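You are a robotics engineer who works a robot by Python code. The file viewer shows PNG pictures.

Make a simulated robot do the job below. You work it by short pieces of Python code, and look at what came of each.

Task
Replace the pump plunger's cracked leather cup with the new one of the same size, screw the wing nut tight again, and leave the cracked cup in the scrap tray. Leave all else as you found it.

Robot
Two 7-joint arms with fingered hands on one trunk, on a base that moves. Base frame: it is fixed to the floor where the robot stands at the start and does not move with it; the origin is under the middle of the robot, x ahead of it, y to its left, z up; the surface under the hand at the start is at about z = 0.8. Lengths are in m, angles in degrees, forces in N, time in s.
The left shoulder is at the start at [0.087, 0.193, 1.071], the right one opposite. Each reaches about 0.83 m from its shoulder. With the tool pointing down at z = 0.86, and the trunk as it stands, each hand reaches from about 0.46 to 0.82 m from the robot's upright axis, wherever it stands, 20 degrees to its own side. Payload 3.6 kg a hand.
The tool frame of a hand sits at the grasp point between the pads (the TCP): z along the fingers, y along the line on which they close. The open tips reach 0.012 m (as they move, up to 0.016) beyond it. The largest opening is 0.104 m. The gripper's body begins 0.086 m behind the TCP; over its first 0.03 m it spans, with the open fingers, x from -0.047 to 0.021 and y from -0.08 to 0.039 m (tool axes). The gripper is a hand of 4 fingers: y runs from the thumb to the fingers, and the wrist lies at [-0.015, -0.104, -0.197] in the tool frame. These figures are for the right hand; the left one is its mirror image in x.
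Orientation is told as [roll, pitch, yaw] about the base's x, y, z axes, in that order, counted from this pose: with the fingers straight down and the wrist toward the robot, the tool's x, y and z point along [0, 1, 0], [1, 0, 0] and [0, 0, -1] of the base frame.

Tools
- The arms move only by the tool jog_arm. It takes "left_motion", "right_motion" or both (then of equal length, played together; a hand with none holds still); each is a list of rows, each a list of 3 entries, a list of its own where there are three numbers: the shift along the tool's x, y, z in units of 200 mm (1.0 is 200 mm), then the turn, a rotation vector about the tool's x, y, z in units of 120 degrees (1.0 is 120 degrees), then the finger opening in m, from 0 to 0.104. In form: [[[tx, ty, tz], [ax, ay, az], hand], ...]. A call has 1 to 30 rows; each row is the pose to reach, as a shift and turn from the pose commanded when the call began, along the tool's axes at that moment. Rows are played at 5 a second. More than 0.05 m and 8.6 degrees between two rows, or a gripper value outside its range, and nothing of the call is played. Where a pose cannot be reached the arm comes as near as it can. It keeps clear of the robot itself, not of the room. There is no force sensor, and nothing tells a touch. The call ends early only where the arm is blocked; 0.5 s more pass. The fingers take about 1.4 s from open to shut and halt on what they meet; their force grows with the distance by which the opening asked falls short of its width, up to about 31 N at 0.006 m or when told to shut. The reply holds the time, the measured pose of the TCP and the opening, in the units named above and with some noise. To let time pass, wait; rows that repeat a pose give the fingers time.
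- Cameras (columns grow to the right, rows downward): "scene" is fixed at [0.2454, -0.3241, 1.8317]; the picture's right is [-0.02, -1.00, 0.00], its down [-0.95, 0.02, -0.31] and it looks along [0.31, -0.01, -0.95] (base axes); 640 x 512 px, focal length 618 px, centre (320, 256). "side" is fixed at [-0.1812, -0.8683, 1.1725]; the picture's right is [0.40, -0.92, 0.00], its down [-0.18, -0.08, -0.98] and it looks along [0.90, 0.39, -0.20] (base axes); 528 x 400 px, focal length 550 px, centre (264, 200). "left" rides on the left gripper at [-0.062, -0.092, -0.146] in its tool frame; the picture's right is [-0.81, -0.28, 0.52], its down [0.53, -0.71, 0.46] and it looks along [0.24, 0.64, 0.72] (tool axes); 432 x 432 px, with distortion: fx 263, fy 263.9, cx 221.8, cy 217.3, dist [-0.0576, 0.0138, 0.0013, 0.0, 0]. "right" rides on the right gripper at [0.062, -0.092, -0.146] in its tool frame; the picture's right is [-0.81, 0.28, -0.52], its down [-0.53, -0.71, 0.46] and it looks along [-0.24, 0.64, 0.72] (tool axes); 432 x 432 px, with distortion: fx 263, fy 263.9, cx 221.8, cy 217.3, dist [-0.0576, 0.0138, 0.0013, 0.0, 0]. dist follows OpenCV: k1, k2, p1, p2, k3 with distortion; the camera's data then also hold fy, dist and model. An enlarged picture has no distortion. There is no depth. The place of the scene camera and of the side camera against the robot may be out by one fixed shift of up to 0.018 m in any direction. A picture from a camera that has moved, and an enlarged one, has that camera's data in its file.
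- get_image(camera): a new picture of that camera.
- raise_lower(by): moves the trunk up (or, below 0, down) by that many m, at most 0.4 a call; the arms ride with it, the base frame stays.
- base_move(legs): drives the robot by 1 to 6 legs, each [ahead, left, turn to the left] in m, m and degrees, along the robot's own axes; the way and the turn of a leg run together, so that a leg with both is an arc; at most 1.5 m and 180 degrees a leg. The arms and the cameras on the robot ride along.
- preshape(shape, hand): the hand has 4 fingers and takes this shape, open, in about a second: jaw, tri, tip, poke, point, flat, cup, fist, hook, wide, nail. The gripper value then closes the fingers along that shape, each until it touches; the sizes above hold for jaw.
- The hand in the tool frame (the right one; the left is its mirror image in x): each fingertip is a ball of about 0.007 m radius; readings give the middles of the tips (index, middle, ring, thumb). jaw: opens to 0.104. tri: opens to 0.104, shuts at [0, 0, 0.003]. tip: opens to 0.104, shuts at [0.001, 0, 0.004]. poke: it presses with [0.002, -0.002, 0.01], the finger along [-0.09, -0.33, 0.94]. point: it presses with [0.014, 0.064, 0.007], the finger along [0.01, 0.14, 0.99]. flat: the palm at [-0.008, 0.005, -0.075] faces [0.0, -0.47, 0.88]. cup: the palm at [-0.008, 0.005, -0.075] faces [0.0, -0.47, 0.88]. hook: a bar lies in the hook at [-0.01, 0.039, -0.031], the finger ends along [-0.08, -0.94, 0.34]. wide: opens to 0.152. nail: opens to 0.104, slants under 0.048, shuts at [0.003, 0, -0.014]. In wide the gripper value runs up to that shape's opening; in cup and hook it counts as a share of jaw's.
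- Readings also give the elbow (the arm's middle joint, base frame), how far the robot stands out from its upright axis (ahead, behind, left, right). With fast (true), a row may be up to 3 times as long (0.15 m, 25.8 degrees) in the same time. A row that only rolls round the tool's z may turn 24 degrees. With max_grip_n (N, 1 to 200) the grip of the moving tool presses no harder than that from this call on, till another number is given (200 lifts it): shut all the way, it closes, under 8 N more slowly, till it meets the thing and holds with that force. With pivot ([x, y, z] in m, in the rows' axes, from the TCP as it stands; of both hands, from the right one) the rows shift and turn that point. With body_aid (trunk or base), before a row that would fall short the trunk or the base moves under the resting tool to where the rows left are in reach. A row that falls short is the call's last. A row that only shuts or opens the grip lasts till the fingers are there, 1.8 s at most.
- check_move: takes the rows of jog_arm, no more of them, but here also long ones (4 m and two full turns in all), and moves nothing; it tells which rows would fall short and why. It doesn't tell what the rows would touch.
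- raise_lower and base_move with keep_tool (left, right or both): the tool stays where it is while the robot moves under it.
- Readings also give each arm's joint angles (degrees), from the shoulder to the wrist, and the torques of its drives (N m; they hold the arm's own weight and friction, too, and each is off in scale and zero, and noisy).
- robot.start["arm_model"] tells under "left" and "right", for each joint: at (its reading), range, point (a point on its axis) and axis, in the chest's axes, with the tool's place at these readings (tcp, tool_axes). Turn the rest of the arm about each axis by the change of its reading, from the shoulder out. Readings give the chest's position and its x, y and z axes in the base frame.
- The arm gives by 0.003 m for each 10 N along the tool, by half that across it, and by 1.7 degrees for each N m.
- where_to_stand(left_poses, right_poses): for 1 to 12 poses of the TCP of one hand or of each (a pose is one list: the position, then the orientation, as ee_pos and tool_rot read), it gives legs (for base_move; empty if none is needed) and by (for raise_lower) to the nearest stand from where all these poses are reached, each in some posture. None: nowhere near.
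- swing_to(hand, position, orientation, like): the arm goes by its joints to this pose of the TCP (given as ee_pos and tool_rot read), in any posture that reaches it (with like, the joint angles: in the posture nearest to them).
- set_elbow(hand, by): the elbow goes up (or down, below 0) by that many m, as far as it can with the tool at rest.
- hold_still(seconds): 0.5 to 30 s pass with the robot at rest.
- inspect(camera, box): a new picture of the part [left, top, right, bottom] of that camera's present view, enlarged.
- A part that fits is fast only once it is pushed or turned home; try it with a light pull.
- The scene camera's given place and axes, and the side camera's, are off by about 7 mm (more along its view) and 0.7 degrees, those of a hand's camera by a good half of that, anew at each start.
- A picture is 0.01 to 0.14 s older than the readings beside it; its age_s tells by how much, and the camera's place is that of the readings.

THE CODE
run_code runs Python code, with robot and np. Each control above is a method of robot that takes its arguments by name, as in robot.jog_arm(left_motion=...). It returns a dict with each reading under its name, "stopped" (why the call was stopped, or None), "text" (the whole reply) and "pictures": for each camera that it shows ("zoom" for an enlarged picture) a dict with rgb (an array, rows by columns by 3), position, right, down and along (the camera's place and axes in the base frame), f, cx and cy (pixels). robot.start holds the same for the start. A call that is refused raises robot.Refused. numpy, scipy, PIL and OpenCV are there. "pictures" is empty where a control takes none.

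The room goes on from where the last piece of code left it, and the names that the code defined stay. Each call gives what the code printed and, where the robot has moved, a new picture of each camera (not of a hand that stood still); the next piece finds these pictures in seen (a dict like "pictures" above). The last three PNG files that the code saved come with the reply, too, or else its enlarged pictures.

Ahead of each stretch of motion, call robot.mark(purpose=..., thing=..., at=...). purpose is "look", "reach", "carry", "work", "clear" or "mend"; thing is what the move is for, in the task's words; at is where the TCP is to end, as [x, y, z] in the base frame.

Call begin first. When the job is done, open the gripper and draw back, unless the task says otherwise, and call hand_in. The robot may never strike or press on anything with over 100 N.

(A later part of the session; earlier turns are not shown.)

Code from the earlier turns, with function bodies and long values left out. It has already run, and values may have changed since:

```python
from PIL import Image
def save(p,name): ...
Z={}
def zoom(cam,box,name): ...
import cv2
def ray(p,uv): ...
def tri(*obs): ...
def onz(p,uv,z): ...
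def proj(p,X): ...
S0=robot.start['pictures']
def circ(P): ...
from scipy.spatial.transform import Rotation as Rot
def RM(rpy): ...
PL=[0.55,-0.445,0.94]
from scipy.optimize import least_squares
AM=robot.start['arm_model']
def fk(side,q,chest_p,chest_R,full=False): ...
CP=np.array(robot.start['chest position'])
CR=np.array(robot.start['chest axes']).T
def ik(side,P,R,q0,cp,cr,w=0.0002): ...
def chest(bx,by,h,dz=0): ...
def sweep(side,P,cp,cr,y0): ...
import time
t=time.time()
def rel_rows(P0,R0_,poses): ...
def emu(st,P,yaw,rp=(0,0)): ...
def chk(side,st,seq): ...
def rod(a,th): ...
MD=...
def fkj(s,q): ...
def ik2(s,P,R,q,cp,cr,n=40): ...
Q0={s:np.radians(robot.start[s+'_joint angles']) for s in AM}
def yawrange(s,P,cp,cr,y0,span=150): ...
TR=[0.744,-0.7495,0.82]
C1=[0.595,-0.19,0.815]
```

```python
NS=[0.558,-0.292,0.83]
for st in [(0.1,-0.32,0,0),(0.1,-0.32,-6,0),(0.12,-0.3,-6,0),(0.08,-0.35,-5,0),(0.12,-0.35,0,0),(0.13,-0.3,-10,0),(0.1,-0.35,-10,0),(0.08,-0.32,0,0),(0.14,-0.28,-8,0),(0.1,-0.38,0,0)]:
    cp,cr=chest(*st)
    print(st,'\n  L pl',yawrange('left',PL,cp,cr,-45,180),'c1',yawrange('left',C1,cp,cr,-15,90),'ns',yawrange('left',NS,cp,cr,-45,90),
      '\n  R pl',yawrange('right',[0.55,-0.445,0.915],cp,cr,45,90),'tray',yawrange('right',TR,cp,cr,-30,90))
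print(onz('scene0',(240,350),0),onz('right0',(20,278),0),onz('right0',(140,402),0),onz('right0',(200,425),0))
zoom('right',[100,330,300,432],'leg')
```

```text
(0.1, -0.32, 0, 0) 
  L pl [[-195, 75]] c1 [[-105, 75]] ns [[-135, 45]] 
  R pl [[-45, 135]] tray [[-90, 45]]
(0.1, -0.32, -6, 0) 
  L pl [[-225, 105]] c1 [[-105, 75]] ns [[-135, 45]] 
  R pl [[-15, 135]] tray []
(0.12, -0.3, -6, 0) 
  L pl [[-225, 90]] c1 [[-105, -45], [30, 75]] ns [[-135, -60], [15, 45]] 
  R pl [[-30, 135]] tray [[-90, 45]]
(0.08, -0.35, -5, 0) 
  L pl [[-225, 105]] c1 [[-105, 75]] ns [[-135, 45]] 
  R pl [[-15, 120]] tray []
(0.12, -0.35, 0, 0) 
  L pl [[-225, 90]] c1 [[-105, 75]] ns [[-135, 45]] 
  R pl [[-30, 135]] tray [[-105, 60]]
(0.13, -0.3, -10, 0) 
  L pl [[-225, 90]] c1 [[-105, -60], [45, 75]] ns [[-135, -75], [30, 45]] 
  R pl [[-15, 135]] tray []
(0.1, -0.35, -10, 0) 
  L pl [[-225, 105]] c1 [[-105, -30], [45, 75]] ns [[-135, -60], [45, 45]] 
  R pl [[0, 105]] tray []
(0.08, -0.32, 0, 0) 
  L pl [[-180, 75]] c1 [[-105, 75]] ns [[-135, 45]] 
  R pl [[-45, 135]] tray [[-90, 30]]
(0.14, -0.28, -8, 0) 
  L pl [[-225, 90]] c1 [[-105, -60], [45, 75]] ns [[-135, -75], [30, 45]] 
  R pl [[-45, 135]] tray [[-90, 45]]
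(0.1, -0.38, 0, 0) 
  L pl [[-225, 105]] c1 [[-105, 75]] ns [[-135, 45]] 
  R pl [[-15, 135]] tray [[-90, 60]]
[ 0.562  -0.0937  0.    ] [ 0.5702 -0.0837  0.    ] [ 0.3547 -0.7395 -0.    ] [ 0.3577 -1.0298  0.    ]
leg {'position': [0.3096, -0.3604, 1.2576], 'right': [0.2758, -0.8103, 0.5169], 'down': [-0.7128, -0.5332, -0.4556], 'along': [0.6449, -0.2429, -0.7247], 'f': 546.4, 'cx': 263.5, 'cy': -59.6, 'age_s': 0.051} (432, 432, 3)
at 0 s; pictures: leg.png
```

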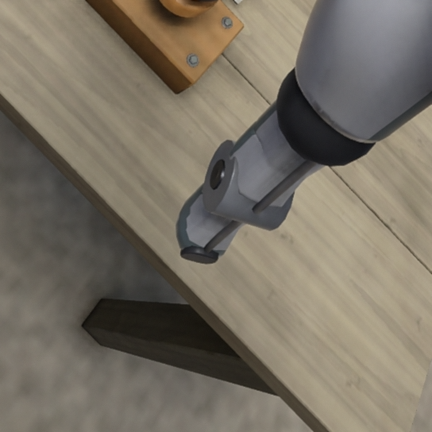

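```python
def segd(a,b,c,d):
    t=np.linspace(0,1,40)[:,None];A=a+(b-a)*t;B=c+(d-c)*np.linspace(0,1,120)[:,None]
    return np.linalg.norm(A[:,None]-B[None],axis=2).min()
SIDE=np.array(S0['side']['position'])
def info(s,P,y,q,cp,cr,rp=(0,0)):
    q,e,m,el=ik2(s,P,RM([rp[0],rp[1],y]),q,cp,cr,80)
    ps=cp+fkj(s,q)[3]@cr.T
    d=min(segd(ps[1],ps[3],SIDE,np.array([0.55,-0.447,0.93])),segd(ps[3],ps[5],SIDE,np.array([0.55,-0.447,0.93])))
    print('   ',s,np.round(P,2),y,'err %.4f margin %.0f'%(e,m),'elbow',np.round(el,2),'ray %.3f'%d,np.round(np.degrees(q)).astype(int))
    return q
for st in [(0.1,-0.28,0,0),(0.1,-0.31,0,0)]:
    cp,cr=chest(*st);print(st)
    q=Q0['right']
    for y in (30,60,90): q=info('right',[0.56,-0.68,1.0],y,q,cp,cr)
    for y in (90,60,30,0): q=info('right',[0.55,-0.447,0.915],y,q,cp,cr)
    q=info('right',TR,-40,q,cp,cr)
    q=Q0['left']
    for y in (-18,15,45,0,-45,-90,-135,-160): q=info('left',PL,y,q,cp,cr)
    q=Q0['left']
    for y in (-18,-60): q=info('left',NS,y,q,cp,cr);info('left',C1,y,q,cp,cr)
```

```text
(0.1, -0.28, 0, 0)
    right [ 0.56 -0.68  1.  ] 30 err 0.0000 margin 39 elbow [ 0.21 -0.78  1.09] ray 0.032 [ 35  91  22 103 106 -76 -15]
    right [ 0.56 -0.68  1.  ] 60 err 0.0000 margin 29 elbow [ 0.24 -0.77  1.15] ray 0.071 [ 19 105  23  89 135 -77 -57]
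    right [ 0.56 -0.68  1.  ] 90 err 0.0000 margin 16 elbow [ 0.29 -0.75  1.18] ray 0.091 [  0 115  32  74 148 -92 -91]
    right [ 0.55 -0.45  0.92] 90 err 0.0000 margin 16 elbow [ 0.34 -0.71  1.2 ] ray 0.108 [ -9 127  36 111 148 -49 -68]
    right [ 0.55 -0.45  0.92] 60 err 0.0000 margin 15 elbow [ 0.31 -0.7   1.25] ray 0.126 [  7 132  18 124 140 -25 -36]
    right [ 0.55 -0.45  0.92] 30 err 0.0000 margin 10 elbow [ 0.3  -0.7   1.25] ray 0.126 [ 10 131  21 134  80 -28  49]
    right [ 0.55 -0.45  0.92] 0 err 0.0000 margin 4 elbow [ 0.33 -0.69  1.24] ray 0.123 [  0 131  37 140  66 -56  93]
    right [ 0.74 -0.75  0.82] -40 err 0.0000 margin 15 elbow [ 0.39 -0.7   1.14] ray 0.089 [-30 132  31  72  81 -41  73]
    left [ 0.55 -0.44  0.94] -18 err 0.0000 margin 16 elbow [ 0.5  -0.12  1.07] ray 0.204 [122  -1 -76 104  54 -99  79]
    left [ 0.55 -0.44  0.94] 15 err 0.0000 margin 13 elbow [ 0.47 -0.17  1.17] ray 0.178 [143 -10 -93  93  75 -99 115]
    left [ 0.55 -0.44  0.94] 45 err 0.0000 margin 2 elbow [ 0.44 -0.23  1.19] ray 0.171 [ 151  -21 -103   76   95 -102  135]
    left [ 0.55 -0.44  0.94] 0 err 0.0000 margin 17 elbow [ 0.46 -0.15  1.21] ray 0.189 [ 152   -6 -101   99   79  -82  107]
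    left [ 0.55 -0.44  0.94] -45 err 0.0000 margin 24 elbow [ 0.48 -0.08  1.18] ray 0.223 [ 146    7 -100  105   77  -57   62]
    left [ 0.55 -0.44  0.94] -90 err 0.0000 margin 33 elbow [ 0.49 -0.06  1.13] ray 0.233 [134  10 -90  92 106 -55 -11]
    left [ 0.55 -0.44  0.94] -135 err 0.0000 margin 20 elbow [ 0.5  -0.13  1.09] ray 0.233 [127  -3 -81  64 123 -85 -67]
    left [ 0.55 -0.44  0.94] -160 err 0.0000 margin 8 elbow [ 0.48 -0.19  1.11] ray 0.224 [ 132  -15  -90   43  134 -100  -97]
    left [ 0.56 -0.29  0.83] -18 err 0.0000 margin 17 elbow [0.46 0.04 0.99] ray 0.240 [106  29 -81 127  41 -90  74]
    left [ 0.6  -0.19  0.82] -18 err 0.0000 margin 18 elbow [0.4  0.13 1.  ] ray 0.318 [104  49 -79 126  45 -75  61]
    left [ 0.56 -0.29  0.83] -60 err 0.0000 margin 24 elbow [0.44 0.08 1.01] ray 0.273 [109  38 -82 120  66 -60  23]
    left [ 0.6  -0.19  0.82] -60 err 0.0000 margin 30 elbow [0.39 0.14 1.02] ray 0.364 [108  53 -81 114  79 -53   1]
(0.1, -0.31, 0, 0)
    right [ 0.56 -0.68  1.  ] 30 err 0.0000 margin 36 elbow [ 0.21 -0.81  1.1 ] ray 0.037 [ 33  93  22 108 106 -72  -9]
    right [ 0.56 -0.68  1.  ] 60 err 0.0000 margin 31 elbow [ 0.24 -0.8   1.15] ray 0.063 [ 19 105  25  94 133 -74 -52]
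    right [ 0.56 -0.68  1.  ] 90 err 0.0000 margin 16 elbow [ 0.29 -0.78  1.18] ray 0.080 [  2 115  33  80 148 -88 -86]
    right [ 0.55 -0.45  0.92] 90 err 0.0000 margin 16 elbow [ 0.36 -0.73  1.21] ray 0.097 [-11 131  39 112 148 -46 -64]
    right [ 0.55 -0.45  0.92] 60 err 0.0000 margin 15 elbow [ 0.33 -0.73  1.24] ray 0.106 [  2 132  27 125 127 -25 -20]
    right [ 0.55 -0.45  0.92] 30 err 0.0000 margin 9 elbow [ 0.32 -0.73  1.24] ray 0.106 [  2 131  31 135  75 -34  57]
    right [ 0.55 -0.45  0.92] 0 err 0.0000 margin 5 elbow [ 0.36 -0.72  1.21] ray 0.100 [-12 132  51 139  66 -65  95]
    right [ 0.74 -0.75  0.82] -40 err 0.0000 margin 18 elbow [ 0.39 -0.73  1.13] ray 0.072 [-34 129  41  76  73 -48  77]
    left [ 0.55 -0.44  0.94] -18 err 0.0000 margin 16 elbow [ 0.5  -0.12  1.07] ray 0.204 [122   4 -76 109  55 -99  79]
    left [ 0.55 -0.44  0.94] 15 err 0.0000 margin 16 elbow [ 0.48 -0.17  1.17] ray 0.178 [143  -5 -94  99  75 -99 117]
    left [ 0.55 -0.44  0.94] 45 err 0.0000 margin 8 elbow [ 0.45 -0.23  1.2 ] ray 0.171 [ 153  -15 -104   84   96 -101  138]
    left [ 0.55 -0.44  0.94] 0 err 0.0000 margin 17 elbow [ 0.46 -0.15  1.21] ray 0.189 [ 153   -1 -102  105   78  -81  108]
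    left [ 0.55 -0.44  0.94] -45 err 0.0000 margin 23 elbow [ 0.47 -0.08  1.19] ray 0.223 [ 147   13 -101  110   77  -56   61]
    left [ 0.55 -0.44  0.94] -90 err 0.0000 margin 35 elbow [ 0.49 -0.06  1.13] ray 0.233 [135  16 -91  96 108 -54 -12]
    left [ 0.55 -0.44  0.94] -135 err 0.0000 margin 26 elbow [ 0.5  -0.13  1.09] ray 0.233 [128   3 -82  70 124 -84 -67]
    left [ 0.55 -0.44  0.94] -160 err 0.0000 margin 15 elbow [ 0.49 -0.19  1.11] ray 0.225 [ 131   -7  -87   53  131 -100  -94]
    left [ 0.56 -0.29  0.83] -18 err 0.0000 margin 14 elbow [0.44 0.04 0.98] ray 0.240 [104  35 -78 130  42 -88  71]
    left [ 0.6  -0.19  0.82] -18 err 0.0000 margin 17 elbow [0.38 0.12 1.  ] ray 0.318 [102  54 -76 127  46 -72  57]
    left [ 0.56 -0.29  0.83] -60 err 0.0000 margin 22 elbow [0.42 0.08 1.01] ray 0.273 [108  44 -80 122  68 -60  19]
    left [ 0.6  -0.19  0.82] -60 err 0.0000 margin 30 elbow [0.37 0.13 1.02] ray 0.364 [106  57 -79 114  83 -53  -5]
at 0 s; pictures: none, as the robot has not moved
```

```python
def zq(cam,box,name,sv=False):
    r=robot.inspect(camera=cam,box=[int(b) for b in box]); p=r['pictures']['zoom']; Z[name]=p
    p['cam']=cam
    if sv: save(p,name+'.png')
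    return p
def zat(cam,X,half,name,sv=True,ref=None):
    p=ref or robot.get_image(camera=cam)['pictures'][cam]
    u,v=proj(p,X);H,W=p['rgb'].shape[:2];hx=half*W/H
    u=np.clip(u,hx,W-hx);v=np.clip(v,half,H-half)
    return zq(cam,[round(u-hx),round(v-half),round(u+hx),round(v+half)],name,sv)
for i,b in enumerate([[75,0,215,140],[75,90,215,230],[170,40,310,180],[150,130,270,250]]): zq('right',b,'r0_%d'%i)
for i,b in enumerate([[240,20,380,160],[292,0,432,140],[280,100,420,240]]): zq('left',b,'l0_%d'%i)
for i,b in enumerate([[195,10,345,130],[195,100,345,220],[330,45,490,173],[310,130,460,250]]): zq('scene',b,'s0_%d'%i)
for i,b in enumerate([[110,130,242,230],[205,135,337,235],[105,200,237,300],[200,215,332,315]]): zq('side',b,'d0_%d'%i)
zq('right',[25,125,97,197],'r0_c1');zq('left',[340,214,412,286],'l0_c1',True)
zq('right',[128,195,228,295],'r0_bl',True)
zq('side',[85,70,191,150],'d0_hand',True)
r=robot.get_image(camera='right');print(r.keys())
```

```text
dict_keys(['stopped', 'text', 'taken', 'pictures'])
at 0 s; pictures: l0_c1.png, r0_bl.png, d0_hand.png
```

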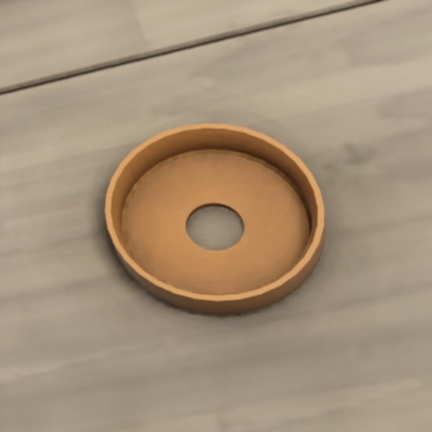

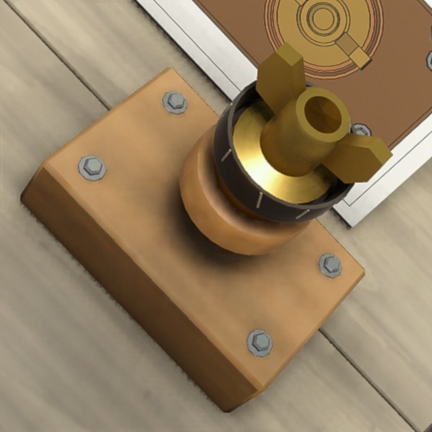

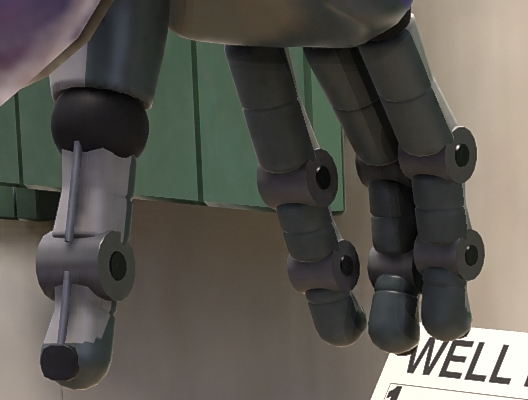

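```python
LOG=[]
def show(r,keys=('ee_pos','tool_rot','grip_width','fingertips','joint angles','joint torques','elbow'),sides=('left','right')):
    global LAST
    LAST=r;LOG.append({k:v for k,v in r.items() if k not in('pictures',)})
    print('t',r.get('time_s'),'stopped',r['stopped'])
    for s in sides:
        for k in keys: print(' ',s,k,r.get(s+'_'+k))
robot.mark(purpose='reach',thing='wing nut',at=[0.55,-0.445,0.937])
r=robot.preshape(shape='tri',hand='left')
r=robot.preshape(shape='tri',hand='right');show(r,keys=('fingertips','grip_width'))
r=robot.base_move(legs=[[0.10,-0.30,0]]);print(r['text']);show(r,keys=())
```

```text
t 1.8 stopped None
  left fingertips [[-0.0083, 0.0582, 0.0028], [0.0088, 0.0593, 0.0038], [0.0253, -0.0074, -0.0549], [0.0, -0.0596, 0.0025]]
  left grip_width 0.1021
  right fingertips [[0.0073, 0.058, 0.0037], [-0.0086, 0.0591, 0.0041], [-0.0252, -0.0075, -0.0498], [-0.0005, -0.059, 0.0022]]
  right grip_width 0.1021
time_s: 5.2
left_ee_pos: [0.621, -0.3429, 1.1437]
left_tool_rot: [0.0, 0.0, -0.3]
left_grip_width: 0.1021
left_shape: tri
left_fingertips: [[-0.0083, 0.0582, 0.0028], [0.0088, 0.0593, 0.0038], [0.0253, -0.0074, -0.0549], [0.0, -0.0596, 0.0025]]
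left_joint angles: [140.8, 8.0, -58.4, 86.2, 65.5, -115.2, 66.8]
left_joint torques: [14.61, 1.23, 5.46, 0.31, -0.53, 0.4, -0.01]
left_elbow: [0.4841, -0.0952, 1.1739]
right_ee_pos: [0.4982, -0.7289, 1.1107]
right_tool_rot: [0.0, 0.0, -0.2]
right_grip_width: 0.1021
right_shape: tri
right_fingertips: [[0.0073, 0.058, 0.0037], [-0.0086, 0.0591, 0.0041], [-0.0253, -0.0069, -0.0548], [-0.0004, -0.0606, 0.0019]]
right_joint angles: [44.5, 92.0, 37.0, 107.8, 94.9, -99.2, 19.2]
right_joint torques: [5.69, 13.58, 7.41, -1.45, -0.12, 0.87, 0.01]
right_elbow: [0.202, -0.8096, 1.1042]
trunk travel left (down, up): [-0.3, 0.236]
robot x, y, heading: [0.0971, -0.3055, -0.6]
stands out: [0.598, 0.284, 0.283, 0.564]
chest position: [0.1696, -0.3043, 1.0812]
chest axes: [[0.8267, -0.0043, -0.5626], [0.0049, 1.0, -0.0003], [0.5626, -0.0026, 0.8267]]
t 5.2 stopped None
at 5 s; pictures: scene, right, left, side
```

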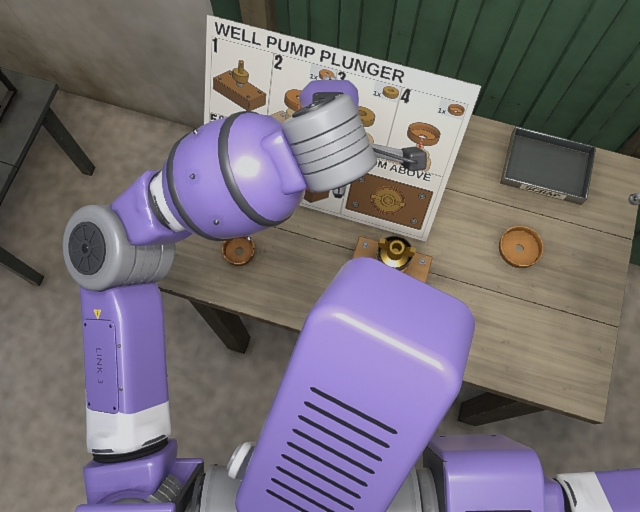

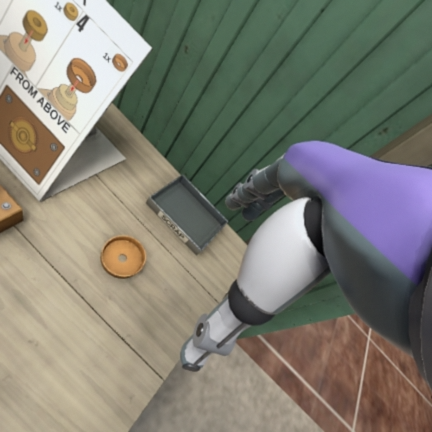

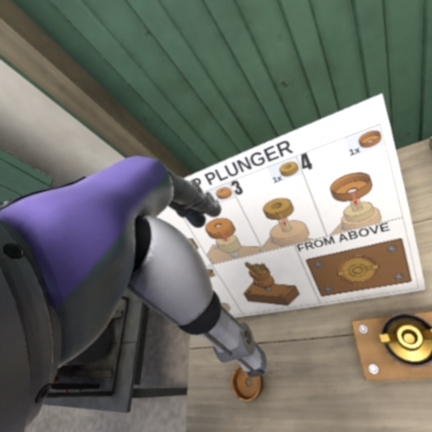

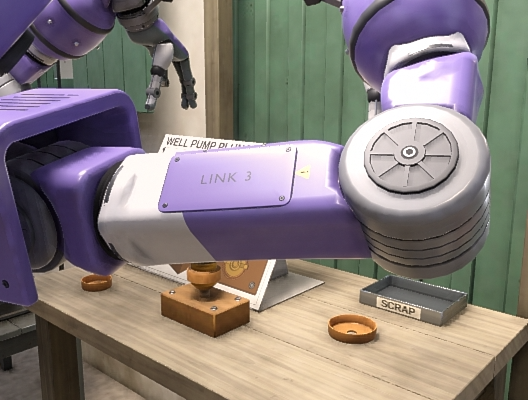

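```python
zq('left',[342,295,432,385],'l1_pl',True)
zq('scene',[345,215,445,295],'s1_pl',True)
for i,b in enumerate([[195,130,335,270],[290,90,430,230],[290,190,430,330]]): zq('left',b,'l1_%d'%i)
for i,b in enumerate([[0,0,150,150],[0,80,130,210]]): zq('right',b,'r1_%d'%i)
zq('right',[88,221,160,293],'r1_c2');zq('right',[140,165,235,260],'r1_tray',True)
for k in seen: Z[k+'1']=seen[k]
print(Z['l1_pl']['position'],Z['left1']['position'])
```

```text
[ 0.5278 -0.4048  1.2907] [ 0.5278 -0.4048  1.2907]
at 5 s; pictures: l1_pl.png, s1_pl.png, r1_tray.png
```

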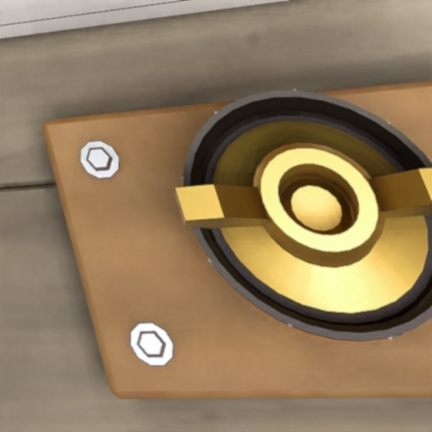

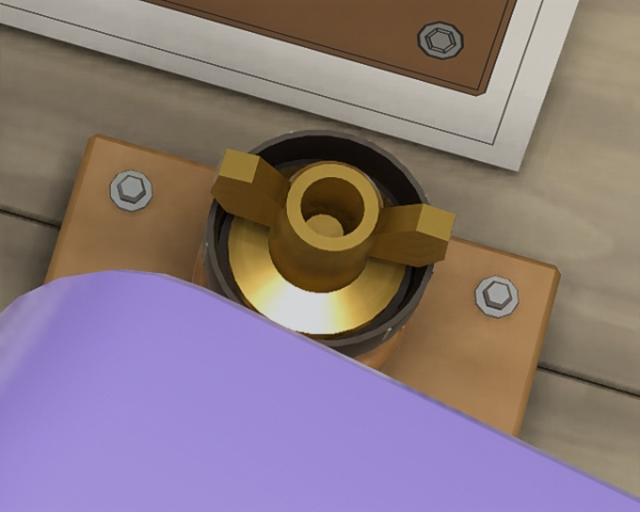

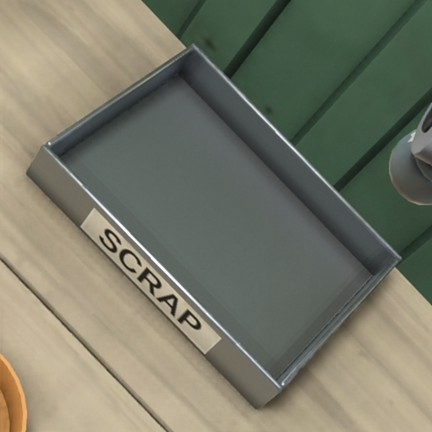

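```python
for n,p in Z.items():
    if 'cam' not in p:
        p['cam']={'s':'scene','d':'side','r':'right','l':'left','c':'scene'}[n[0]] if not n.startswith('side') else 'side'
Z['leg']['cam']='right'
OBS={}
def ob(name,**kw):
    OBS.setdefault(name,{}).update(kw)
ob('nut',s_pl=(332,194),s1_pl=(333,206),d_pl=(239,66),r_pl=(252,151),r0_bl=(323,114),l1_pl=(319,199))
ob('bBL',s_pl=(142,178),s1_pl=(131,189),r_pl=(88,135),r0_bl=(175,101),l1_pl=(99,158))
ob('bFL',s_pl=(91,346),d_pl=(101,322),r0_bl=(92,167),l1_pl=(151,343))
ob('bBR',s1_pl=(497,295),d_pl=(404,351),r_pl=(261,317),r0_bl=(330,264))
ob('bFR',r0_bl=(260,341),r_pl=(182,404),d_pl=(294,397))
ob('c1',s_c1=(310,249),d_c1=(258,177),l0_c1=(215,212))
ob('tBL',s_tray=(162,76),d_tray=(163,101),r1_tray=(194,45));ob('tBR',s_tray=(530,172),d_tray=(479,179),r1_tray=(401,259))
ob('tFR',s_tray=(489,407),d_tray=(374,253),r1_tray=(282,388));ob('tFL',s_tray=(111,307),d_tray=(40,164),r1_tray=(45,144))
# card target
cBR=np.array([0.6079,-0.5182,0.8087]);cBL=np.array([0.7375,-0.1225,0.8118]);cTR=np.array([0.7483,-0.5646,1.0679])
ex=(cBR-cBL)/np.linalg.norm(cBR-cBL);ey=(cBR-cTR);ey-=ex*(ey@ex);Hc=np.linalg.norm(ey);ey/=Hc;cO=cBL-ey*Hc;RES=0.0006
GW,GH=int(0.42/RES),int(0.30/RES)
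gx,gy=np.meshgrid(np.arange(GW),np.arange(GH));GP=cO+RES*(gx[...,None]*ex+gy[...,None]*ey)
def projN(p,X):
    d=X-np.array(p['position']);z=d@p['along'];return np.stack([p['cx']+p['f']*(d@p['right'])/z,p['cy']+p['f']*(d@p['down'])/z],-1)
def rect(n):
    p=Z[n];uv=(projN(p,GP)-0.5).astype(np.float32);g=cv2.cvtColor(np.asarray(p['rgb']).astype(np.uint8),cv2.COLOR_RGB2GRAY).astype(np.float32)
    return cv2.remap(g,uv[...,0],uv[...,1],cv2.INTER_LINEAR),cv2.remap(np.ones_like(g),uv[...,0],uv[...,1],cv2.INTER_NEAREST)
acc=np.zeros((GH,GW),np.float32);wt=acc.copy()
for i in range(4):
    a,m=rect('s0_%d'%i);m=cv2.erode(m,np.ones((5,5)));acc+=a*m;wt+=m
REF=acc/np.maximum(wt,1)
mask=np.zeros((GH,GW),np.uint8);mask[30:-40,35:-40]=1
CF=cv2.goodFeaturesToTrack(REF,60,0.03,40,mask=mask,blockSize=9)[:,0].astype(int)
def addcard(n,T=22,S=40):
    a,m=rect(n);a=cv2.copyMakeBorder(a,80,80,80,80,cv2.BORDER_CONSTANT);m=cv2.copyMakeBorder(m,80,80,80,80,cv2.BORDER_CONSTANT);got=[]
    for k,(x,y) in enumerate(CF):
        t=cv2.GaussianBlur(REF,(0,0),1)[y-T:y+T+1,x-T:x+T+1];w=a[y+80-T-S:y+80+T+S+1,x+80-T-S:x+80+T+S+1]
        if w.std()<1: continue
        c=cv2.matchTemplate(cv2.GaussianBlur(w,(0,0),1),t,cv2.TM_CCOEFF_NORMED);j,i=np.unravel_index(c.argmax(),c.shape)
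        if c[j,i]<0.85 or min(i,j)<1 or max(i,j)>2*S-1: continue
        if m[y+80+j-S-T:y+80+j-S+T+1,x+80+i-S-T:x+80+i-S+T+1].min()<1: continue
        dx=i-S+0.5*(c[j,i-1]-c[j,i+1])/(c[j,i-1]-2*c[j,i]+c[j,i+1]);dy=j-S+0.5*(c[j-1,i]-c[j+1,i])/(c[j-1,i]-2*c[j,i]+c[j+1,i])
        got.append((k,dx,dy))
    if not got: return 0
    md=np.median(np.array(got)[:,1:],axis=0);cnt=0
    for k,dx,dy in got:
        if np.hypot(dx-md[0],dy-md[1])<10:
            ob('k%d'%k,**{n:tuple(projN(Z[n],cO+RES*((CF[k][0]+dx)*ex+(CF[k][1]+dy)*ey)))});cnt+=1
    return cnt,np.round(md*RES*1000,1)
for n in ['s0_%d'%i for i in range(4)]+['d0_%d'%i for i in range(4)]+['r0_%d'%i for i in range(4)]+['l0_%d'%i for i in range(3)]+['l1_%d'%i for i in range(3)]+['r1_0','r1_1']:
    print(n,addcard(n))
CAMS=['scene','side','left','right']
CAL={c:np.zeros(6) for c in CAMS}
def cor(p,c=None):
    if isinstance(p,str): p=Z[p]
    c=CAL[p['cam']] if c is None else c
    B=np.array([p['right'],p['down'],p['along']],float).T
    u,_,vt=np.linalg.svd(B);B=u@vt
    B2=B@cv2.Rodrigues(c[3:].copy())[0]
    q=dict(p);q['position']=np.array(p['position'])+B@c[:3];q['right'],q['down'],q['along']=B2.T
    return q
from scipy.sparse import lil_matrix
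def BA(verbose=True):
    global PTS
    names=[n for n in OBS if len({(Z[v]['cam'],tuple(np.round(Z[v]['position'],2))) for v in OBS[n]})>=2]
    views=sorted({v for n in names for v in OBS[n]})
    st=sorted({(Z[v]['cam'],)+tuple(np.round(Z[v]['position'],4)) for v in views if Z[v]['cam'] in('left','right')})
    vi={v:(st.index((Z[v]['cam'],)+tuple(np.round(Z[v]['position'],4))) if Z[v]['cam'] in('left','right') else -1) for v in views}
    X0=np.array([tri(*[(cor(v),uv) for v,uv in OBS[n].items()])[0] for n in names])
    byv={v:([i for i,n in enumerate(names) if v in OBS[n]],np.array([OBS[n][v] for n in names if v in OBS[n]])) for v in views}
    sig=np.array([[.007,.007,.009,.008,.008,.008]]*2+[[.0025]*3+[.0045]*3]*2);ns=len(st)
    def f(x):
        c=x[:24].reshape(4,6);e=x[24:24+6*ns].reshape(ns,6);X=x[24+6*ns:].reshape(-1,3);r=[(c/sig).ravel(),(e/np.array([.0004]*3+[.001]*3)).ravel()]
        for v,(ii,uv) in byv.items():
            p=cor(v,c[CAMS.index(Z[v]['cam'])]+(e[vi[v]] if vi[v]>=0 else 0));r.append(((projN(p,X[ii])-uv)/1.0).ravel())
        return np.concatenate(r)
    x0=np.r_[np.array([CAL[c] for c in CAMS]).ravel(),np.zeros(6*ns),X0.ravel()]
    s=least_squares(f,x0,loss='soft_l1',f_scale=2,x_scale=0.001,max_nfev=25)
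    for i,c in enumerate(CAMS): CAL[c]=s.x[6*i:6*i+6].copy()
    X=s.x[24+6*ns:].reshape(-1,3);PTS=dict(zip(names,X))
    sd=np.sqrt(np.diag(np.linalg.pinv(s.jac.T@s.jac)))[24+6*ns:].reshape(-1,3)
    if verbose:
        print('rms',np.sqrt(np.mean(s.fun[24+6*ns:]**2)),'n',len(s.fun))
        for c in CAMS: print(c,np.round(CAL[c][:3]*1000,1),np.round(np.degrees(CAL[c][3:]),2))
        for i,n in enumerate(names):
            if n[0]!='k': print(n,X[i],np.round(sd[i]*1000,1),{v:np.round(projN(cor(v),X[i])-OBS[n][v]).astype(int).tolist() for v in OBS[n]})
t=time.time();BA();print(time.time()-t)
```

```text
s0_0 (18, array([ 0., -0.]))
s0_1 (21, array([-0.,  0.]))
s0_2 (14, array([ 0., -0.]))
s0_3 (16, array([-0.,  0.]))
d0_0 (28, array([-3.2,  1.9]))
d0_1 (18, array([-2.7,  1.1]))
d0_2 (13, array([-3.7,  1.6]))
d0_3 (7, array([-3.2, -0.2]))
r0_0 (25, array([-11.2,  -1.7]))
r0_1 (18, array([-11.3,  -3.7]))
r0_2 (21, array([-12.7,  -3.2]))
r0_3 (12, array([-12.4,  -4.7]))
l0_0 (19, array([-16.6,   6.9]))
l0_1 (18, array([-17.3,   6.9]))
l0_2 (18, array([-16.7,   5.4]))
l1_0 (18, array([-14. ,   3.4]))
l1_1 (5, array([-15.8,   2.8]))
l1_2 (13, array([-15.5,   1.8]))
r1_0 (13, array([-8.3, -3.4]))
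r1_1 (7, array([-8.7, -5.1]))
rms 0.4279336038528155 n 766
scene [-10.   -0.8   5.9] [ 0.24 -0.08 -0.22]
side [-9.9 -0.9  9. ] [-0.17  0.26 -0.11]
left [-0.2 -3.2 -3.2] [-0.01  0.   -0.1 ]
right [-1.5  2.1  1.9] [-0.13 -0.33  0.28]
nut [ 0.557  -0.4371  0.9393] [2.3 2.  2.1] {'s_pl': [0, 1], 's1_pl': [-1, 1], 'd_pl': [5, -2], 'r_pl': [-1, 1], 'r0_bl': [-1, 1], 'l1_pl': [-1, -2]}
bBL [ 0.5978 -0.3979  0.8398] [2.4 2.1 2.4] {'s_pl': [0, 0], 's1_pl': [0, 0], 'r_pl': [-1, 2], 'r0_bl': [0, 0], 'l1_pl': [0, 0]}
bFL [ 0.5485 -0.3817  0.8407] [2.4 2.1 2.2] {'s_pl': [0, 0], 'd_pl': [-1, 1], 'r0_bl': [0, -1], 'l1_pl': [0, 0]}
bBR [ 0.566  -0.4922  0.8412] [2.4 2.1 2.2] {'s1_pl': [-1, 0], 'd_pl': [-1, 1], 'r_pl': [0, 1], 'r0_bl': [0, 0]}
bFR [ 0.5171 -0.476   0.8406] [2.4 2.1 2.2] {'r0_bl': [-1, 0], 'r_pl': [0, 0], 'd_pl': [0, 0]}
c1 [ 0.6024 -0.1797  0.8155] [2.5 2.1 2.4] {'s_c1': [0, 1], 'd_c1': [0, 0], 'l0_c1': [0, 0]}
tBL [ 0.829  -0.6858  0.8218] [2.7 2.3 2.5] {'s_tray': [0, 0], 'd_tray': [0, 0], 'r1_tray': [1, -1]}
tBR [ 0.7831 -0.8271  0.8221] [2.7 2.3 2.5] {'s_tray': [0, 0], 'd_tray': [0, 0], 'r1_tray': [0, 0]}
tFR [ 0.6814 -0.7943  0.823 ] [2.6 2.3 2.4] {'s_tray': [0, 0], 'd_tray': [0, 0], 'r1_tray': [1, 0]}
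tFL [ 0.7271 -0.6529  0.8222] [2.6 2.2 2.4] {'s_tray': [-1, 0], 'd_tray': [2, -1], 'r1_tray': [0, 0]}
8.670108795166016
at 5 s; pictures: none, as the robot has not moved
```

```python
ob('nut',d_pl=(244,66))
from scipy.spatial.transform import Slerp
CMD={s:[np.array(LAST[s+'_ee_pos']),RM(LAST[s+'_tool_rot']),0.102] for s in('left','right')}
def pose(P,yaw,g,rp=(0,0)): return (np.array(P,float),RM([rp[0],rp[1],yaw]),g)
def path(side,wps,n=None,vmax=0.035,wmax=7.5,ease=True,start=None,blend=0):
    """rows through waypoints, eased at both ends; blend rounds the corners"""
    w=[tuple(start or CMD[side])]+list(wps)
    L=[max(np.linalg.norm(b[0]-a[0])/vmax,np.degrees(Rot.from_matrix(a[1].T@b[1]).magnitude())/wmax,1e-3) for a,b in zip(w,w[1:])]
    s=np.r_[0,np.cumsum(L)];T=s[-1]
    if n is None: n=max(1,int(np.ceil(T*(1.25 if ease else 1))))
    t=np.arange(1,n+1)/n
    if ease and n>3:
        a=0.2;u=np.where(t<a,t*t/(2*a),np.where(t>1-a,(1-a)-(1-t)**2/(2*a),t-a/2))/(1-a)
    else: u=t
    u=np.clip(u*T,0,T);sl=Slerp(s,Rot.from_matrix([x[1] for x in w]))
    Pw=np.array([x[0] for x in w])
    def Pf(x): return np.array([np.interp(x,s,Pw[:,k]) for k in range(3)])
    out=[]
    for x in u:
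        b=min(blend,x,T-x)
        out.append((np.mean([Pf(x+d) for d in np.linspace(-b,b,9)],axis=0),sl(x).as_matrix(),float(np.interp(x,s,[y[2] for y in w]))))
    return out
def rows_of(side,ps): return rel_rows(CMD[side][0],CMD[side][1],ps)
def play(left=None,right=None,check=False,**kw):
    a={}
    if left and right:
        n=max(len(left),len(right));left=left+[left[-1]]*(n-len(left));right=right+[right[-1]]*(n-len(right))
    if left: a['left_motion']=rows_of('left',left)
    if right: a['right_motion']=rows_of('right',right)
    if check:
        t=robot.check_move(**a)['text'];print(len(left or right),'rows:',t);return
    r=robot.jog_arm(**a,**kw)
    for s,ps in(('left',left),('right',right)):
        if ps:
            CMD[s]=list(ps[-1]);e=np.array(r[s+'_ee_pos'])-ps[-1][0];er=Rot.from_matrix(RM(r[s+'_tool_rot'])@ps[-1][1].T).as_rotvec(degrees=True)
            print(s,'off by mm',np.round(e*1000,1),'deg',np.round(er,2))
    extra=[l for l in r['text'].split('\n') if not any(l.startswith(k) for k in('left_','right_','time_s','trunk tr','robot x','stands','chest'))]
    if extra: print('NOTE',extra)
    show(r,sides=[s for s,ps in(('left',left),('right',right)) if ps])
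    return r
def handcam(side,P,R):
    ref=S0[side];P0=np.array(robot.start[side+'_ee_pos']);Rr=RM(robot.start[side+'_tool_rot']);M=R@Rr.T
    q=dict(ref);q['position']=P+M@(ref['position']-P0)
    for k in('right','down','along'): q[k]=M@ref[k]
    return q
NUT=np.array([0.557,-0.437,0.939])
print('wing',onz(cor('s1_pl'),(238,166),0.948),onz(cor('s1_pl'),(435,221),0.948))
for P,y in [([0.56,-0.66,0.96],60),([0.56,-0.65,0.95],65),([0.58,-0.65,0.95],70)]:
    print(P,y,proj(handcam('right',np.array(P),RM([0,0,y])),NUT))
Lp=path('left',[pose([0.557,-0.437,1.02],-16,0.06),pose([0.557,-0.437,0.98],-18,0.05)],n=14,blend=1)
Rp=path('right',[pose([0.56,-0.655,0.955],65,0.08)],n=14)
play(Lp,Rp,check=True)
play([pose([0.557,-0.437,0.932],y,0.03) for y in list(range(-18,43,15))+list(range(27,-160,-15))],[Rp[-1]],check=True)
```

```text
wing [ 0.5647 -0.4142  0.948 ] [ 0.55   -0.4598  0.948 ]
[0.56, -0.66, 0.96] 60 [176.7334  81.7591]
[0.56, -0.65, 0.95] 65 [196.4166  86.5571]
[0.58, -0.65, 0.95] 70 [195.2945  85.4067]
14 rows: every row is in reach
left fingertips at the last pose, as now bent (base frame): [[0.609, -0.463, 0.977], [0.616, -0.448, 0.976], [0.558, -0.412, 1.035], [0.5, -0.419, 0.978]]
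right fingertips at the last pose, as now bent (base frame): [[0.577, -0.599, 0.952], [0.593, -0.605, 0.951], [0.58, -0.672, 1.01], [0.535, -0.709, 0.953]]
18 rows: every row is in reach
left fingertips at the last pose, as now bent (base frame): [[0.501, -0.457, 0.929], [0.508, -0.473, 0.928], [0.574, -0.457, 0.987], [0.61, -0.411, 0.93]]
right fingertips at the last pose, as now bent (base frame): [[0.577, -0.599, 0.952], [0.593, -0.605, 0.951], [0.58, -0.672, 1.01], [0.535, -0.709, 0.953]]
at 5 s; pictures: scene, side
```

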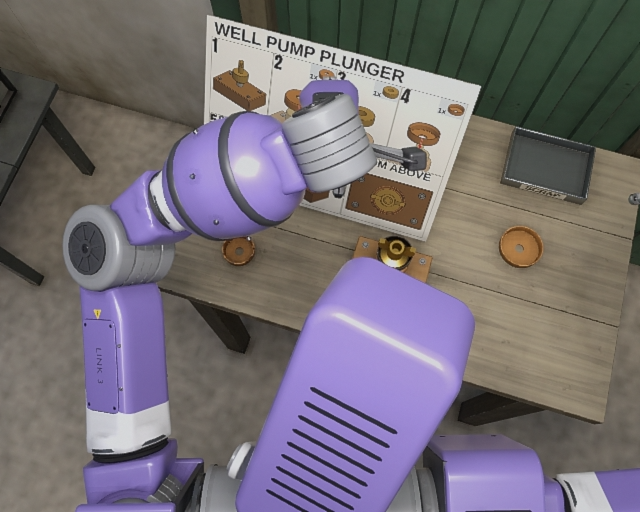

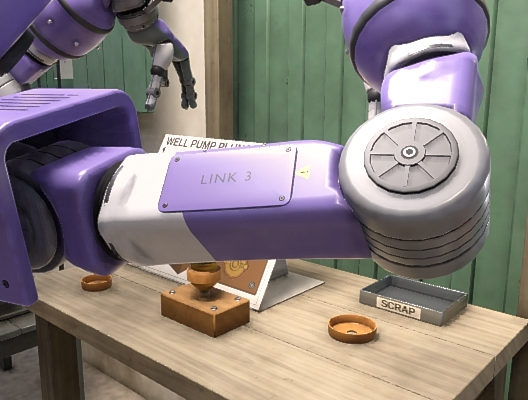

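```python
robot.mark(purpose='reach',thing='wing nut',at=[0.557,-0.437,0.975])
Lp=path('left',[pose([0.557,-0.437,1.02],-16,0.055),pose([0.557,-0.437,0.975],-18,0.045)],n=13,blend=1)
Rp=path('right',[pose([0.565,-0.655,0.955],65,0.08)],n=13)
r=play(Lp,Rp)
```

```text
left off by mm [ 0.9 -0.2 -0.2] deg [0.22 0.03 0.1 ]
right off by mm [ 0.7 -1.2  2. ] deg [-0.14  0.18 -0.2 ]
NOTE ["left joints allow a turn about the tool's z of: [150.0, -90.0]", "right joints allow a turn about the tool's z of: [220.0, -130.0]"]
t 8.3 stopped None
  left ee_pos [0.5579, -0.4372, 0.9748]
  left tool_rot [0.2, 0.1, -17.9]
  left grip_width 0.0442
  left fingertips [[-0.0077, 0.0292, 0.0044], [0.009, 0.0286, 0.0028], [0.0251, -0.0072, -0.0559], [0.0001, -0.0312, 0.0023]]
  left joint angles [136.4, 6.7, -82.9, 106.6, 67.4, -90.0, 82.0]
  left joint torques [14.31, 0.92, 6.84, -0.74, -0.65, 0.17, -0.03]
  left elbow [0.4915, -0.1052, 1.1421]
  right ee_pos [0.5657, -0.6562, 0.957]
  right tool_rot [0.1, 0.2, 64.8]
  right grip_width 0.0807
  right fingertips [[0.0088, 0.0469, 0.0043], [-0.0089, 0.0469, 0.0041], [-0.0253, -0.0069, -0.0548], [0.0, -0.0476, 0.0037]]
  right joint angles [10.1, 106.4, 25.4, 96.5, 135.8, -67.3, -58.5]
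  right joint torques [9.81, 11.45, 9.09, -1.8, 0.38, 0.55, 0.06]
  right elbow [0.2463, -0.7925, 1.1543]
at 8 s; pictures: scene, right, left, side
```

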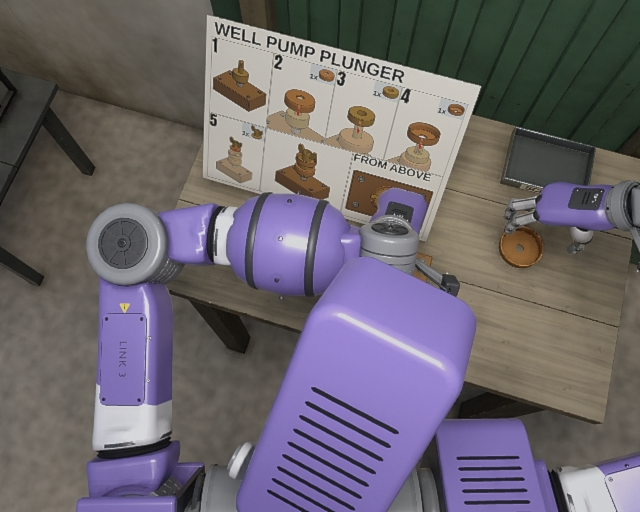

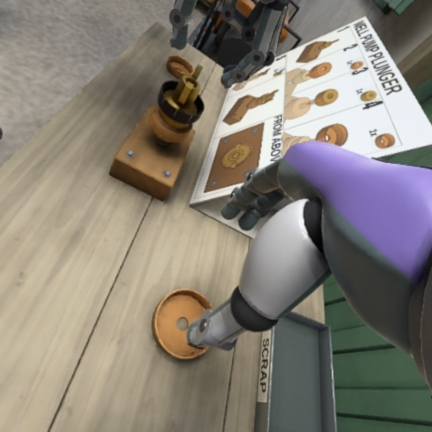

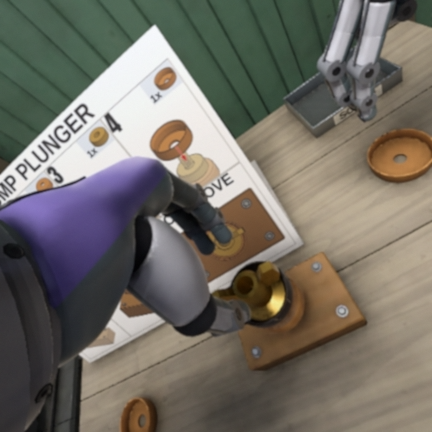

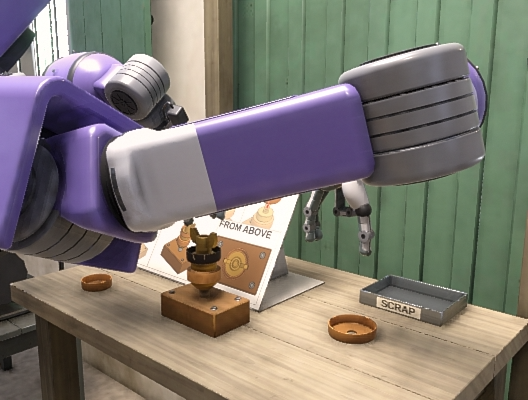

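```python
for k in seen: Z[k+'2']=dict(seen[k],cam=k)
for i,b in enumerate([[90,30,230,170],[190,150,310,270],[0,80,120,200]]): zq('left',b,'l2_%d'%i)
for i,b in enumerate([[195,90,315,210],[270,15,400,145],[310,40,432,162]]): zq('right',b,'r2_%d'%i)
zq('left',[280,55,410,185],'l2_tray')
zq('left',[225,235,370,380],'l2_pl',True)
zq('right',[115,50,245,180],'r2_pl',True)
zq('left',[103,360,175,432],'l2_c1')
zq('right',[150,20,260,130],'r2_nut',True)
for n in ['l2_0','l2_1','l2_2','r2_0','r2_1','r2_2']: print(n,addcard(n))
for v in('l2_pl','r2_pl','r2_nut','l2_tray','l2_c1'):
    print(v,{n:np.round(projN(cor(v),PTS[n])).tolist() for n in PTS if n[0]!='k'})
```

```text
l2_0 (2, array([-12.6,   6.8]))
l2_1 (3, array([-14. ,   2.5]))
l2_2 (6, array([-10.1,   8.2]))
r2_0 (18, array([-6.1, -3.3]))
r2_1 (34, array([-4.7, -0.2]))
r2_2 (18, array([-5.5,  0.4]))
l2_pl {'nut': [56.0, 146.0], 'bBL': [44.0, 210.0], 'bFL': [88.0, 343.0], 'bBR': [263.0, 93.0], 'bFR': [341.0, 224.0], 'c1': [-271.0, 561.0], 'tBL': [168.0, -392.0], 'tBR': [391.0, -559.0], 'tFR': [527.0, -499.0], 'tFL': [253.0, -308.0]}
r2_pl {'nut': [257.0, 108.0], 'bBL': [244.0, 269.0], 'bFL': [144.0, 206.0], 'bBR': [181.0, 405.0], 'bFR': [60.0, 341.0], 'c1': [223.0, 51.0], 'tBL': [707.0, 903.0], 'tBR': [741.0, 1332.0], 'tFR': [507.0, 1286.0], 'tFL': [527.0, 828.0]}
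r2_nut {'nut': [168.0, 243.0], 'bBL': [152.0, 429.0], 'bFL': [37.0, 357.0], 'bBR': [79.0, 588.0], 'bFR': [-62.0, 513.0], 'c1': [128.0, 176.0], 'tBL': [690.0, 1167.0], 'tBR': [730.0, 1665.0], 'tFR': [459.0, 1612.0], 'tFL': [482.0, 1079.0]}
l2_tray {'nut': [-111.0, 744.0], 'bBL': [-124.0, 813.0], 'bFL': [-77.0, 957.0], 'bBR': [112.0, 687.0], 'bFR': [197.0, 828.0], 'c1': [-465.0, 1194.0], 'tBL': [9.0, 161.0], 'tBR': [252.0, -20.0], 'tFR': [399.0, 45.0], 'tFL': [102.0, 252.0]}
l2_c1 {'nut': [816.0, -422.0], 'bBL': [794.0, -299.0], 'bFL': [878.0, -43.0], 'bBR': [1214.0, -523.0], 'bFR': [1363.0, -272.0], 'c1': [188.0, 377.0], 'tBL': [1031.0, -1457.0], 'tBR': [1461.0, -1778.0], 'tFR': [1723.0, -1662.0], 'tFL': [1195.0, -1295.0]}
at 8 s; pictures: l2_pl.png, r2_pl.png, r2_nut.png
```

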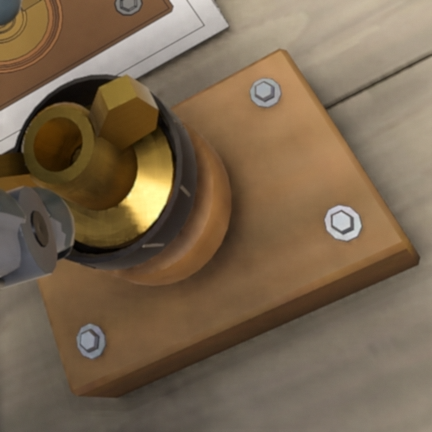

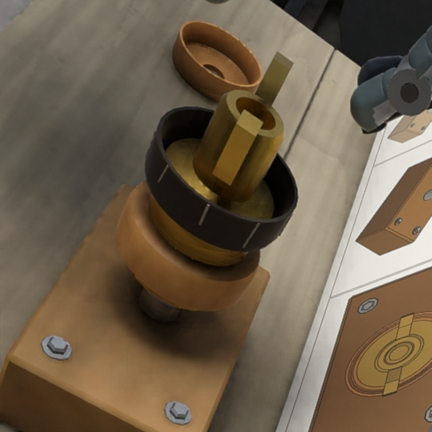

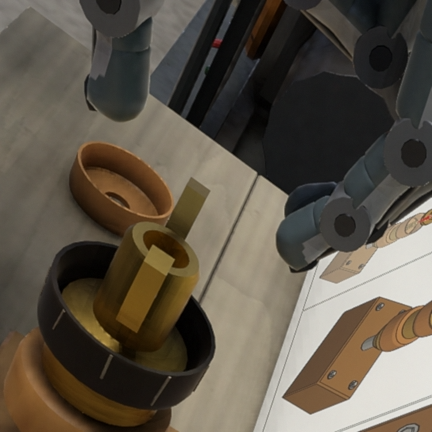

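```python
ob('nut',l2_pl=(58,146),r2_pl=(255,113),r2_nut=(165,250))
ob('bFL',l2_pl=(90,341));ob('bBR',l2_pl=(265,91),r2_pl=(179,411));ob('bFR',l2_pl=(342,221),r2_pl=(57,347));ob('c1',r2_nut=(125,181))
BA()
from PIL import ImageDraw
def tips(side,r=None):
    r=r or LAST;return np.array(r[side+'_ee_pos'])+np.array(r[side+'_fingertips'])@RM(r[side+'_tool_rot']).T
def ring(c,rad,R=np.eye(3),n=60):
    t=np.linspace(0,2*np.pi,n);return np.array(c)+(rad*np.c_[np.cos(t),np.sin(t),0*t])@R.T
def overlay(v,curves=(),balls=(),name='ov.png',sc=2):
    p=cor(v);im=Image.fromarray(np.asarray(p['rgb']).astype(np.uint8));im=im.resize((im.width*sc,im.height*sc),Image.BICUBIC);d=ImageDraw.Draw(im)
    for c in curves:
        uv=projN(p,np.array(c))*sc
        for u in uv: d.ellipse([u[0]-1,u[1]-1,u[0]+1,u[1]+1],fill=(0,255,0))
    for b in balls:
        u=projN(p,np.array(b))*sc;rr=sc*p['f']*0.007/((b-p['position'])@p['along']);d.ellipse([u[0]-rr,u[1]-rr,u[0]+rr,u[1]+rr],outline=(255,0,0))
    im.save(name)
N=PTS['nut'];ez=np.array([0,0,1.])
cv=[ring(N,0.0113),ring(N-0.023*ez,0.0283),ring(N-0.039*ez,0.0283),ring(N-0.033*ez,0.0215)]
overlay('r2_nut',cv,tips('left'),'o1.png');overlay('d_pl',cv,(),'o2.png');overlay('l2_pl',cv,tips('left'),'o3.png')
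```

```text
rms 0.3824140324577264 n 958
scene [-10.7   0.1   5.1] [ 0.31 -0.   -0.23]
side [-9.9  0.8  7.6] [-0.08  0.32 -0.23]
left [-0.1 -3.5 -3.1] [-0.    0.01 -0.15]
right [-1.3  2.4  1.6] [-0.11 -0.22  0.27]
nut [ 0.5576 -0.438   0.9385] [0.6 0.6 2. ] {'s_pl': [0, 1], 's1_pl': [-1, 1], 'd_pl': [0, -1], 'r_pl': [-2, 2], 'r0_bl': [-3, 2], 'l1_pl': [0, -3], 'l2_pl': [0, -1], 'r2_pl': [0, -1], 'r2_nut': [1, -2]}
bBL [ 0.5985 -0.3988  0.8391] [0.8 0.7 2.2] {'s_pl': [0, 0], 's1_pl': [0, 0], 'r_pl': [-1, 2], 'r0_bl': [-1, 1], 'l1_pl': [0, -1]}
bFL [ 0.549  -0.3825  0.8398] [0.7 0.7 2. ] {'s_pl': [0, 0], 'd_pl': [-1, 1], 'r0_bl': [-1, 0], 'l1_pl': [1, -1], 'l2_pl': [-1, 0]}
bBR [ 0.5666 -0.4934  0.8403] [0.7 0.7 2. ] {'s1_pl': [0, 0], 'd_pl': [0, 1], 'r_pl': [0, 2], 'r0_bl': [0, 1], 'l2_pl': [-1, 1], 'r2_pl': [0, -2]}
bFR [ 0.5177 -0.4772  0.8396] [0.7 0.7 2. ] {'r0_bl': [-1, 1], 'r_pl': [-1, 1], 'd_pl': [0, 1], 'l2_pl': [-1, 1], 'r2_pl': [1, -2]}
c1 [ 0.6032 -0.1804  0.8144] [0.9 0.8 2.1] {'s_c1': [1, 1], 'd_c1': [0, 0], 'l0_c1': [0, 0], 'r2_nut': [1, -2]}
tBL [ 0.8299 -0.6872  0.822 ] [1.1 0.9 2.2] {'s_tray': [0, 0], 'd_tray': [0, 0], 'r1_tray': [1, -1]}
tBR [ 0.7838 -0.8288  0.8224] [1.1 1.  2.2] {'s_tray': [0, 0], 'd_tray': [0, 0], 'r1_tray': [1, 0]}
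tFR [ 0.682  -0.7959  0.823 ] [1.  0.9 2.1] {'s_tray': [0, 0], 'd_tray': [0, 0], 'r1_tray': [1, 1]}
tFL [ 0.7278 -0.6542  0.8221] [1.  0.8 2.1] {'s_tray': [-1, 0], 'd_tray': [2, -1], 'r1_tray': [0, 1]}
at 8 s; pictures: o1.png, o2.png, o3.png
```

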